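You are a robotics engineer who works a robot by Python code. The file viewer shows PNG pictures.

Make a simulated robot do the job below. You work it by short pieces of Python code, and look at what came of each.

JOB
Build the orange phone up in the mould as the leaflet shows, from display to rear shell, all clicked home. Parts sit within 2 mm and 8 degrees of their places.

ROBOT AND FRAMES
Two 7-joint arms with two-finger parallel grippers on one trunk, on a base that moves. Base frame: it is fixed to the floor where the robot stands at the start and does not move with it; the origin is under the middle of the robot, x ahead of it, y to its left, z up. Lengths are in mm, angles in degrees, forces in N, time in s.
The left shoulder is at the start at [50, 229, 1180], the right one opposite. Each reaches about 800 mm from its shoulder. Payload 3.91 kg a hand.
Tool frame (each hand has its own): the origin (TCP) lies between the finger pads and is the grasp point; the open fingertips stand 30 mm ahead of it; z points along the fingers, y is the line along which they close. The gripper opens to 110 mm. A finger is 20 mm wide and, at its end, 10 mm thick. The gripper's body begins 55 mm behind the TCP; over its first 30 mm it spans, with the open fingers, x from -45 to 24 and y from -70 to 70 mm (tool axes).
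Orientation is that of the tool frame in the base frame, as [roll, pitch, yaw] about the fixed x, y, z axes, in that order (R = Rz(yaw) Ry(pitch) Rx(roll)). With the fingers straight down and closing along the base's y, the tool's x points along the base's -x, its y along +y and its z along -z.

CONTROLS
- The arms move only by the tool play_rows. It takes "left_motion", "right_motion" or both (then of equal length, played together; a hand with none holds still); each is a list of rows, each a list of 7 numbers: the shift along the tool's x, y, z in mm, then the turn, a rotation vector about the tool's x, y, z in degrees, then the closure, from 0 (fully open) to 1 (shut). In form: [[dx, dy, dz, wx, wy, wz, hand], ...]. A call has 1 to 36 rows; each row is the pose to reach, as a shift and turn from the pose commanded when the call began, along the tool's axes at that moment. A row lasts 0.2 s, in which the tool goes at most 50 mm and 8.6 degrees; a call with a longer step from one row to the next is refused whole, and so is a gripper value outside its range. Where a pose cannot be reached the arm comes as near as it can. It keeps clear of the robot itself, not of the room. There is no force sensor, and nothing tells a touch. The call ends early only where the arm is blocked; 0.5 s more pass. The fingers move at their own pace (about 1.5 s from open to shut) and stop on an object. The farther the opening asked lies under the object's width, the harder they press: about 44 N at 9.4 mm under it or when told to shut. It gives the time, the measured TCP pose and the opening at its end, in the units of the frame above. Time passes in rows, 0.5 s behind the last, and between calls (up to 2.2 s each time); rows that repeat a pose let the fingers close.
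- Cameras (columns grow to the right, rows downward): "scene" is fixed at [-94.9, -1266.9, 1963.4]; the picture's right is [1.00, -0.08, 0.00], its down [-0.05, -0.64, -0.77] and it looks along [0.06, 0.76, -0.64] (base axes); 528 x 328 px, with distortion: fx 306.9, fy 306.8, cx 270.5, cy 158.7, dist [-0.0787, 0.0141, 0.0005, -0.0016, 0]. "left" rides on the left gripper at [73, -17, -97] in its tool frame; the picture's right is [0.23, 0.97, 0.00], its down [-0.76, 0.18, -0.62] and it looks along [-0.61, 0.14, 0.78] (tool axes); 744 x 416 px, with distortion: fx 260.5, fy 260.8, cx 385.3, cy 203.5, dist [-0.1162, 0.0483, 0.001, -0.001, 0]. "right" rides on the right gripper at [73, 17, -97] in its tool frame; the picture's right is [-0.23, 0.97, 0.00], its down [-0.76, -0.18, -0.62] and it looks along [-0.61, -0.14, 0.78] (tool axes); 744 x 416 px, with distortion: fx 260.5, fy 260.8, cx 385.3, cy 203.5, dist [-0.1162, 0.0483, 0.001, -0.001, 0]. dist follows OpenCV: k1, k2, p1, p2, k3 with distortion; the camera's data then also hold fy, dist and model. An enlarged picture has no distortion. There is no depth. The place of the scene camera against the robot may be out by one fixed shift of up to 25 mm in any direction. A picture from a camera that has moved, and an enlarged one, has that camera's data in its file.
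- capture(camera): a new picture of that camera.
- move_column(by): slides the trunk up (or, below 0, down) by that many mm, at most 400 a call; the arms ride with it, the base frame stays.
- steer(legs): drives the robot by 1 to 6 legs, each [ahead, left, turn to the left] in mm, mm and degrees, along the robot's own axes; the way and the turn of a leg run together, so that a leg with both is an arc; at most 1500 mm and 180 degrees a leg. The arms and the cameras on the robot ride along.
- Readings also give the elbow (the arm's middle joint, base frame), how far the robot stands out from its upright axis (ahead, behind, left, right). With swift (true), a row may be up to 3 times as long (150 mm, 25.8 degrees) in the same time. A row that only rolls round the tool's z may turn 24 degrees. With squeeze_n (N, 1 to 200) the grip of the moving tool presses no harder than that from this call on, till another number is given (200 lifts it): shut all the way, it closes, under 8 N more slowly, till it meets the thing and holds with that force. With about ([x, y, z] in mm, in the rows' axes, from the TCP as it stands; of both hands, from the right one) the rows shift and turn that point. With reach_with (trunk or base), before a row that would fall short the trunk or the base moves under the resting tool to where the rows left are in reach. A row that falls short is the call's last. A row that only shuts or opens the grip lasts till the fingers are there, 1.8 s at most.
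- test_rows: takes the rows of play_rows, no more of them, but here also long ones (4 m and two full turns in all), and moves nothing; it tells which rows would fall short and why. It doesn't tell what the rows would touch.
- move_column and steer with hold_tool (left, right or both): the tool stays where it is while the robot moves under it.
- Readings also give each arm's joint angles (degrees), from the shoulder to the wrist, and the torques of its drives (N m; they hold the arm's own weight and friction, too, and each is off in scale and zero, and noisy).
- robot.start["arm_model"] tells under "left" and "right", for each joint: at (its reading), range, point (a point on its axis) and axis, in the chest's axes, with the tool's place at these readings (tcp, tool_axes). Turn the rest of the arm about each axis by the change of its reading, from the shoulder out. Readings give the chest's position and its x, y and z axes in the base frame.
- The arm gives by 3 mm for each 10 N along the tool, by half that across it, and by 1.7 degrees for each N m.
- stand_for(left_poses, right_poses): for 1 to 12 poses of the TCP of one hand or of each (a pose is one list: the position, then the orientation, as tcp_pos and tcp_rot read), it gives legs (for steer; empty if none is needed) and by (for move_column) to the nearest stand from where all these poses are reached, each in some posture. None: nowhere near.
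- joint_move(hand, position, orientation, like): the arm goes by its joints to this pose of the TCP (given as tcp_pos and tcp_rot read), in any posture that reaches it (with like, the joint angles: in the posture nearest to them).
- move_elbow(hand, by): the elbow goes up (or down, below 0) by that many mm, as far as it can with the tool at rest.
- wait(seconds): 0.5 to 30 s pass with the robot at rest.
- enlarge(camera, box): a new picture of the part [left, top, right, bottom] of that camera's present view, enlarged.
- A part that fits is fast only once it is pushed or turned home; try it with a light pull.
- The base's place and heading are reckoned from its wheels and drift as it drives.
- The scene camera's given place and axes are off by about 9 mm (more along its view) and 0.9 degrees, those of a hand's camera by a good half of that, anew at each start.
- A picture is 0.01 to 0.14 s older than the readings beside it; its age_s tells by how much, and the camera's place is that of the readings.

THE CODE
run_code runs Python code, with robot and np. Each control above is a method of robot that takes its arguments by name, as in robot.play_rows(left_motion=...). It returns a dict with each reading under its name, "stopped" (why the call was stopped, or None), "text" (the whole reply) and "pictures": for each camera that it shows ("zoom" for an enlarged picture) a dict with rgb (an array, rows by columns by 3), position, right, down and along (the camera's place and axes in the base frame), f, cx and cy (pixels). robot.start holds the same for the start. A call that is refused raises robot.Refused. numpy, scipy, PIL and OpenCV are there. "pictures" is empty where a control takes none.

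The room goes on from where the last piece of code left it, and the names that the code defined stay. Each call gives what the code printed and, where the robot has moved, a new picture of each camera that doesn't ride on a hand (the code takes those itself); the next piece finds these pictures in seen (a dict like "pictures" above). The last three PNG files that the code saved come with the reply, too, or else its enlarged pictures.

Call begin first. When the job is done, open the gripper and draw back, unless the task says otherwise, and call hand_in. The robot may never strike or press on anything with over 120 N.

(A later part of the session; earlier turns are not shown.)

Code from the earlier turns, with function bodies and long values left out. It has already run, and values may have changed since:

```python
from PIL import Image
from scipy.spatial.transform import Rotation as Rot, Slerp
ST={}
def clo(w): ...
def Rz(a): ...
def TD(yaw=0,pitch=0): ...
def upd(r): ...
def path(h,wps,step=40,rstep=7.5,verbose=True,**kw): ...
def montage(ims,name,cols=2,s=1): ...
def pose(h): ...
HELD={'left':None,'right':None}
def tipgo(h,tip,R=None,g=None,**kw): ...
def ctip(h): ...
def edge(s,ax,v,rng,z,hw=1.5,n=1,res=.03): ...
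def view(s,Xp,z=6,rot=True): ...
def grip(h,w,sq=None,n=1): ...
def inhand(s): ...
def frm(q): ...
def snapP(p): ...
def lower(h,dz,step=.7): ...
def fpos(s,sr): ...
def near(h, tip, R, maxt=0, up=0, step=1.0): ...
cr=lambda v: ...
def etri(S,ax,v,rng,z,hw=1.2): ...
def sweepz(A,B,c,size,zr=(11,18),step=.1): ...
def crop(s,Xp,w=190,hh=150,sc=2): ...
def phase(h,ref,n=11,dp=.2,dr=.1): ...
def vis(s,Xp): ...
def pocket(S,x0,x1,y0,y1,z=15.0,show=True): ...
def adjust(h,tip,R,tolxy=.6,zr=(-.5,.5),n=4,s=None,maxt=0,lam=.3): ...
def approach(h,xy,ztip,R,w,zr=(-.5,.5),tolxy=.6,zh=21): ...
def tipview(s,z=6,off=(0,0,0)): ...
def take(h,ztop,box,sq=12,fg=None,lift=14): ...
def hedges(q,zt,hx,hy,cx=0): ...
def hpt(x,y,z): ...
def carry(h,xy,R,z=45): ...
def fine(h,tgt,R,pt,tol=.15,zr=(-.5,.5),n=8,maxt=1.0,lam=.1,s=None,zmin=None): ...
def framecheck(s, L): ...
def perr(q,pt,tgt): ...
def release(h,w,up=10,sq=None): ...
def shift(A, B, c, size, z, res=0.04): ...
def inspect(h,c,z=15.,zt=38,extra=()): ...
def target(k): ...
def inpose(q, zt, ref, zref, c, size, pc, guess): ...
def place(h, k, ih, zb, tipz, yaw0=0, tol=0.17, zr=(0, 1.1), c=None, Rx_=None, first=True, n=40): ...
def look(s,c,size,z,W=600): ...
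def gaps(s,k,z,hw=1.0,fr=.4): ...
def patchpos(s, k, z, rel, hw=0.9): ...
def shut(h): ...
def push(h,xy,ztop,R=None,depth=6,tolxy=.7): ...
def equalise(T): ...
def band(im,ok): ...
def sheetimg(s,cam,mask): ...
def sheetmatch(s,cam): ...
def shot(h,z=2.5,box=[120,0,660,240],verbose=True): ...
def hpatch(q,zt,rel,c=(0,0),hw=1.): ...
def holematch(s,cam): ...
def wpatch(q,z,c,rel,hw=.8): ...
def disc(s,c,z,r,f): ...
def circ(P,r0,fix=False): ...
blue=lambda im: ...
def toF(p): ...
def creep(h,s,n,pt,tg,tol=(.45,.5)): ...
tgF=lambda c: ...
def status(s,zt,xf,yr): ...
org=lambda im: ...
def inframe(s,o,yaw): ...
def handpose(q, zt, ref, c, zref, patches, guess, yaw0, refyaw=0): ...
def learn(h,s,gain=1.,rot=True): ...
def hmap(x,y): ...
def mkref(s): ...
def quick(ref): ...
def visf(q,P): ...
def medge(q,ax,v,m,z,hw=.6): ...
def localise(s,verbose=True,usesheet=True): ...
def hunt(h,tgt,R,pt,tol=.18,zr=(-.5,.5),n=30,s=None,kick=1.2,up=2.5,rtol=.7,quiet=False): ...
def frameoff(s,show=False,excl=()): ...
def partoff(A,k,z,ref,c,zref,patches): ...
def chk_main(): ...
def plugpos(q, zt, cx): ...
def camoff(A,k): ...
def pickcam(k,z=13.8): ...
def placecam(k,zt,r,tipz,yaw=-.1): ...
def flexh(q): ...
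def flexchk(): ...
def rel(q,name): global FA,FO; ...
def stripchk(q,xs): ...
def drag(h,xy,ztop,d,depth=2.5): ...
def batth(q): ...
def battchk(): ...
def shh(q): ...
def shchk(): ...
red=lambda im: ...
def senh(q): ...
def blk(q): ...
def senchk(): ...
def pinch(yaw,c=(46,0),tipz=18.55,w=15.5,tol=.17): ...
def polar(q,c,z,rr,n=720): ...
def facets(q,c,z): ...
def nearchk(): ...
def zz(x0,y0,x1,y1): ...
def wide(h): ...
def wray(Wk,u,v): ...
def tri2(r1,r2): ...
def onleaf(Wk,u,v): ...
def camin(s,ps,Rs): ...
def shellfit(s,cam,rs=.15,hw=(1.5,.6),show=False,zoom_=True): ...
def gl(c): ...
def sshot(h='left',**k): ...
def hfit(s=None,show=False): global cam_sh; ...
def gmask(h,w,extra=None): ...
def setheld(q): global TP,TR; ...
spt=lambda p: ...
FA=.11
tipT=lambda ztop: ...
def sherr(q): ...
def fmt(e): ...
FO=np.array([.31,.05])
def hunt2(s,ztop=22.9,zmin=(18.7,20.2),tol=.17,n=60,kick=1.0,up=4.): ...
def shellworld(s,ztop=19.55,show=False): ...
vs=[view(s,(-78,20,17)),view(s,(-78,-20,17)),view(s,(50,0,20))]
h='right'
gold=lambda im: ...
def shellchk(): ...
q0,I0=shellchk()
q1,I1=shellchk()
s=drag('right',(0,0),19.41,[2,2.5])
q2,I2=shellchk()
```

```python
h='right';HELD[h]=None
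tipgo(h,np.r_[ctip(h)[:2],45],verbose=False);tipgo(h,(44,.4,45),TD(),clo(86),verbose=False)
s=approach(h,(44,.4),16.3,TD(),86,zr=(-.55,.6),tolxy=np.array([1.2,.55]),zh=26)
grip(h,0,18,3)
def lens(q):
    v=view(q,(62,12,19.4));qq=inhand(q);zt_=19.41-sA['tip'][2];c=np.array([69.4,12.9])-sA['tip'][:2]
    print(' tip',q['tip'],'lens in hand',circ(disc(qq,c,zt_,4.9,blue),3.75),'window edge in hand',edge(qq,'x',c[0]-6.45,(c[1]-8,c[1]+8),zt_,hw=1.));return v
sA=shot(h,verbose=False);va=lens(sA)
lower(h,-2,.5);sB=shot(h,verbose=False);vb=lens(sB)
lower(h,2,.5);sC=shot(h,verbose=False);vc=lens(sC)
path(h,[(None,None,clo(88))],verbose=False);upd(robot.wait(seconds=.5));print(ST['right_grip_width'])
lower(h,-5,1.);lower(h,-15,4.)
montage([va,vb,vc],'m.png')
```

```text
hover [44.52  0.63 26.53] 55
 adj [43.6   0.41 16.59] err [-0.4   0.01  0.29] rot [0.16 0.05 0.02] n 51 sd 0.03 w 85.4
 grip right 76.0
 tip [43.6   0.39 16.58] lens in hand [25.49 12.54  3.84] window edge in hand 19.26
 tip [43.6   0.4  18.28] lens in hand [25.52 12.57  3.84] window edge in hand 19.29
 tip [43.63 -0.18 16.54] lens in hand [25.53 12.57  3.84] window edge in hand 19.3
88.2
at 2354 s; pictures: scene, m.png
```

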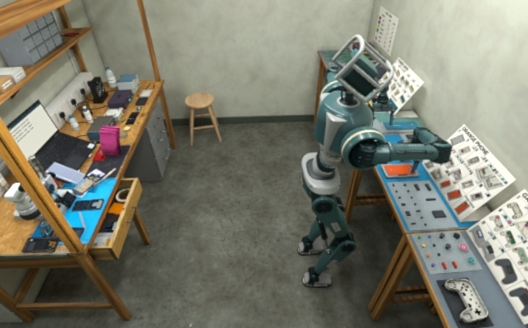

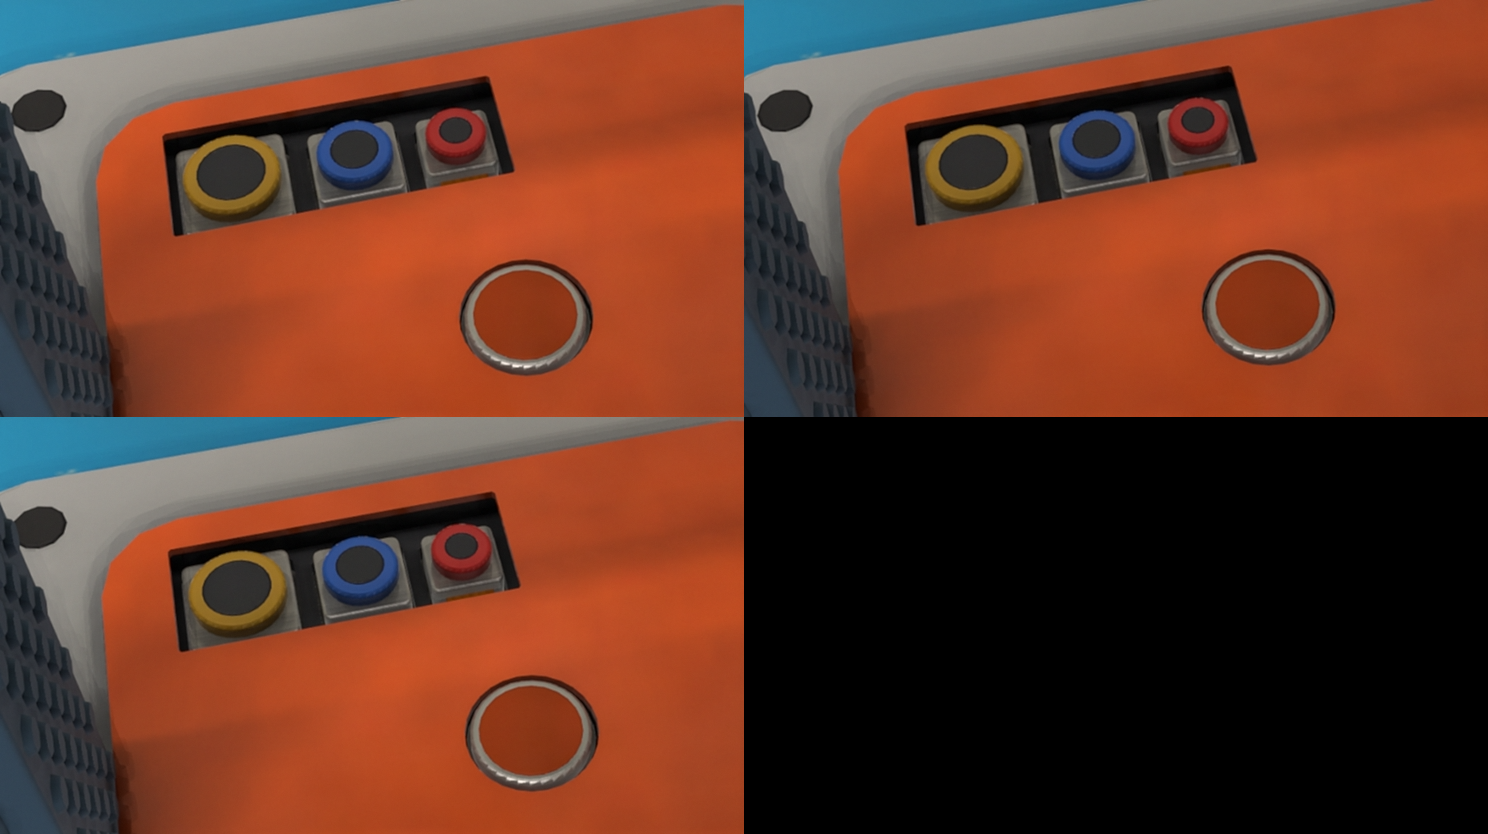

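```python
h='right'
tipgo(h,np.r_[ctip(h)[:2],60],verbose=False)
tipgo(h,(-20,-10,60),TD(0,10),0,verbose=False)
s=shot(h,verbose=False);FO=np.zeros(2);FA=0.;shellworld(s)
qall=inspect('right',(0,0),19.4,zt=62,extra=[(55,20,19),(55,-20,19),(-55,20,19),(-55,-20,19)])
A_=look(qall,(0,0),(200,115),19.41,W=830)
tipgo(h,(8,-75,50),TD(0,0),verbose=False);tipgo(h,(8,-70,45),TD(60,15),verbose=False)
s=shot(h,verbose=False);b=view(s,(8,-38,17),5)
tipgo(h,(0,-160,110),TD(20,10),verbose=False)
T=robot.capture(camera=h)['pictures'][h]
tipgo(h,(-10,-280,150),TD(0,0),0,verbose=True)
M=np.zeros((833,A_.shape[1]+744,3),'uint8');M[:A_.shape[0],:A_.shape[1]]=A_;M[:417,A_.shape[1]:]=b[:417];M[417:,A_.shape[1]:]=np.asarray(T['rgb'])[::-1,::-1][:416]
Image.fromarray(M).save('m.png');print(ST['left_grip_width'],ST['right_grip_width'],pose('left')[0],pose('right')[0])
```

```text
shellfit n 31 mad 0.028 tip in shell [-21.14 -10.94  42.96] rot [0.15 7.9  0.06] d [-0.49 -0.09 -0.13  0.02 -0.06  0.05]
  shell at [ 0.31 -0.06 19.56] rot [-0.02  0.06 -0.05] corner z [19.66 19.63 19.48 19.45] n 166
right at [ -13.33 -278.33  181.5 ] err [-3.33  1.67  1.5 ] [ 0.2  -0.1  -0.17] w 110.0 t 2363.7
110.1 110.0 [-29.92 302.54 138.3 ] [ -13.33 -278.33  181.5 ]
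at 2364 s; pictures: scene, m.png
```

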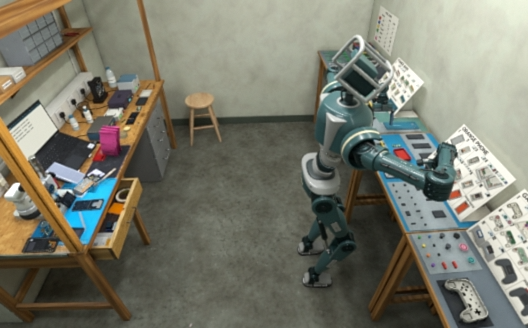

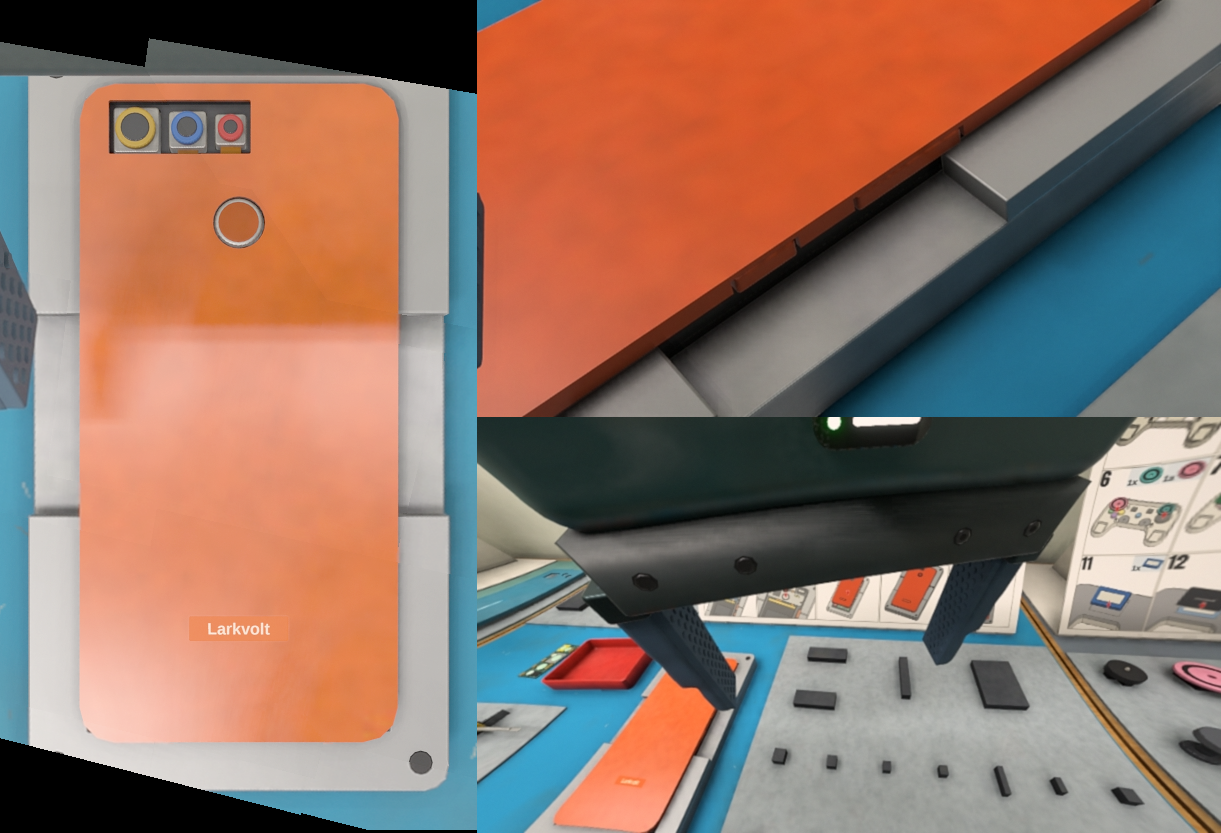

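Request:
hand_in()

```text
Handed in.
```

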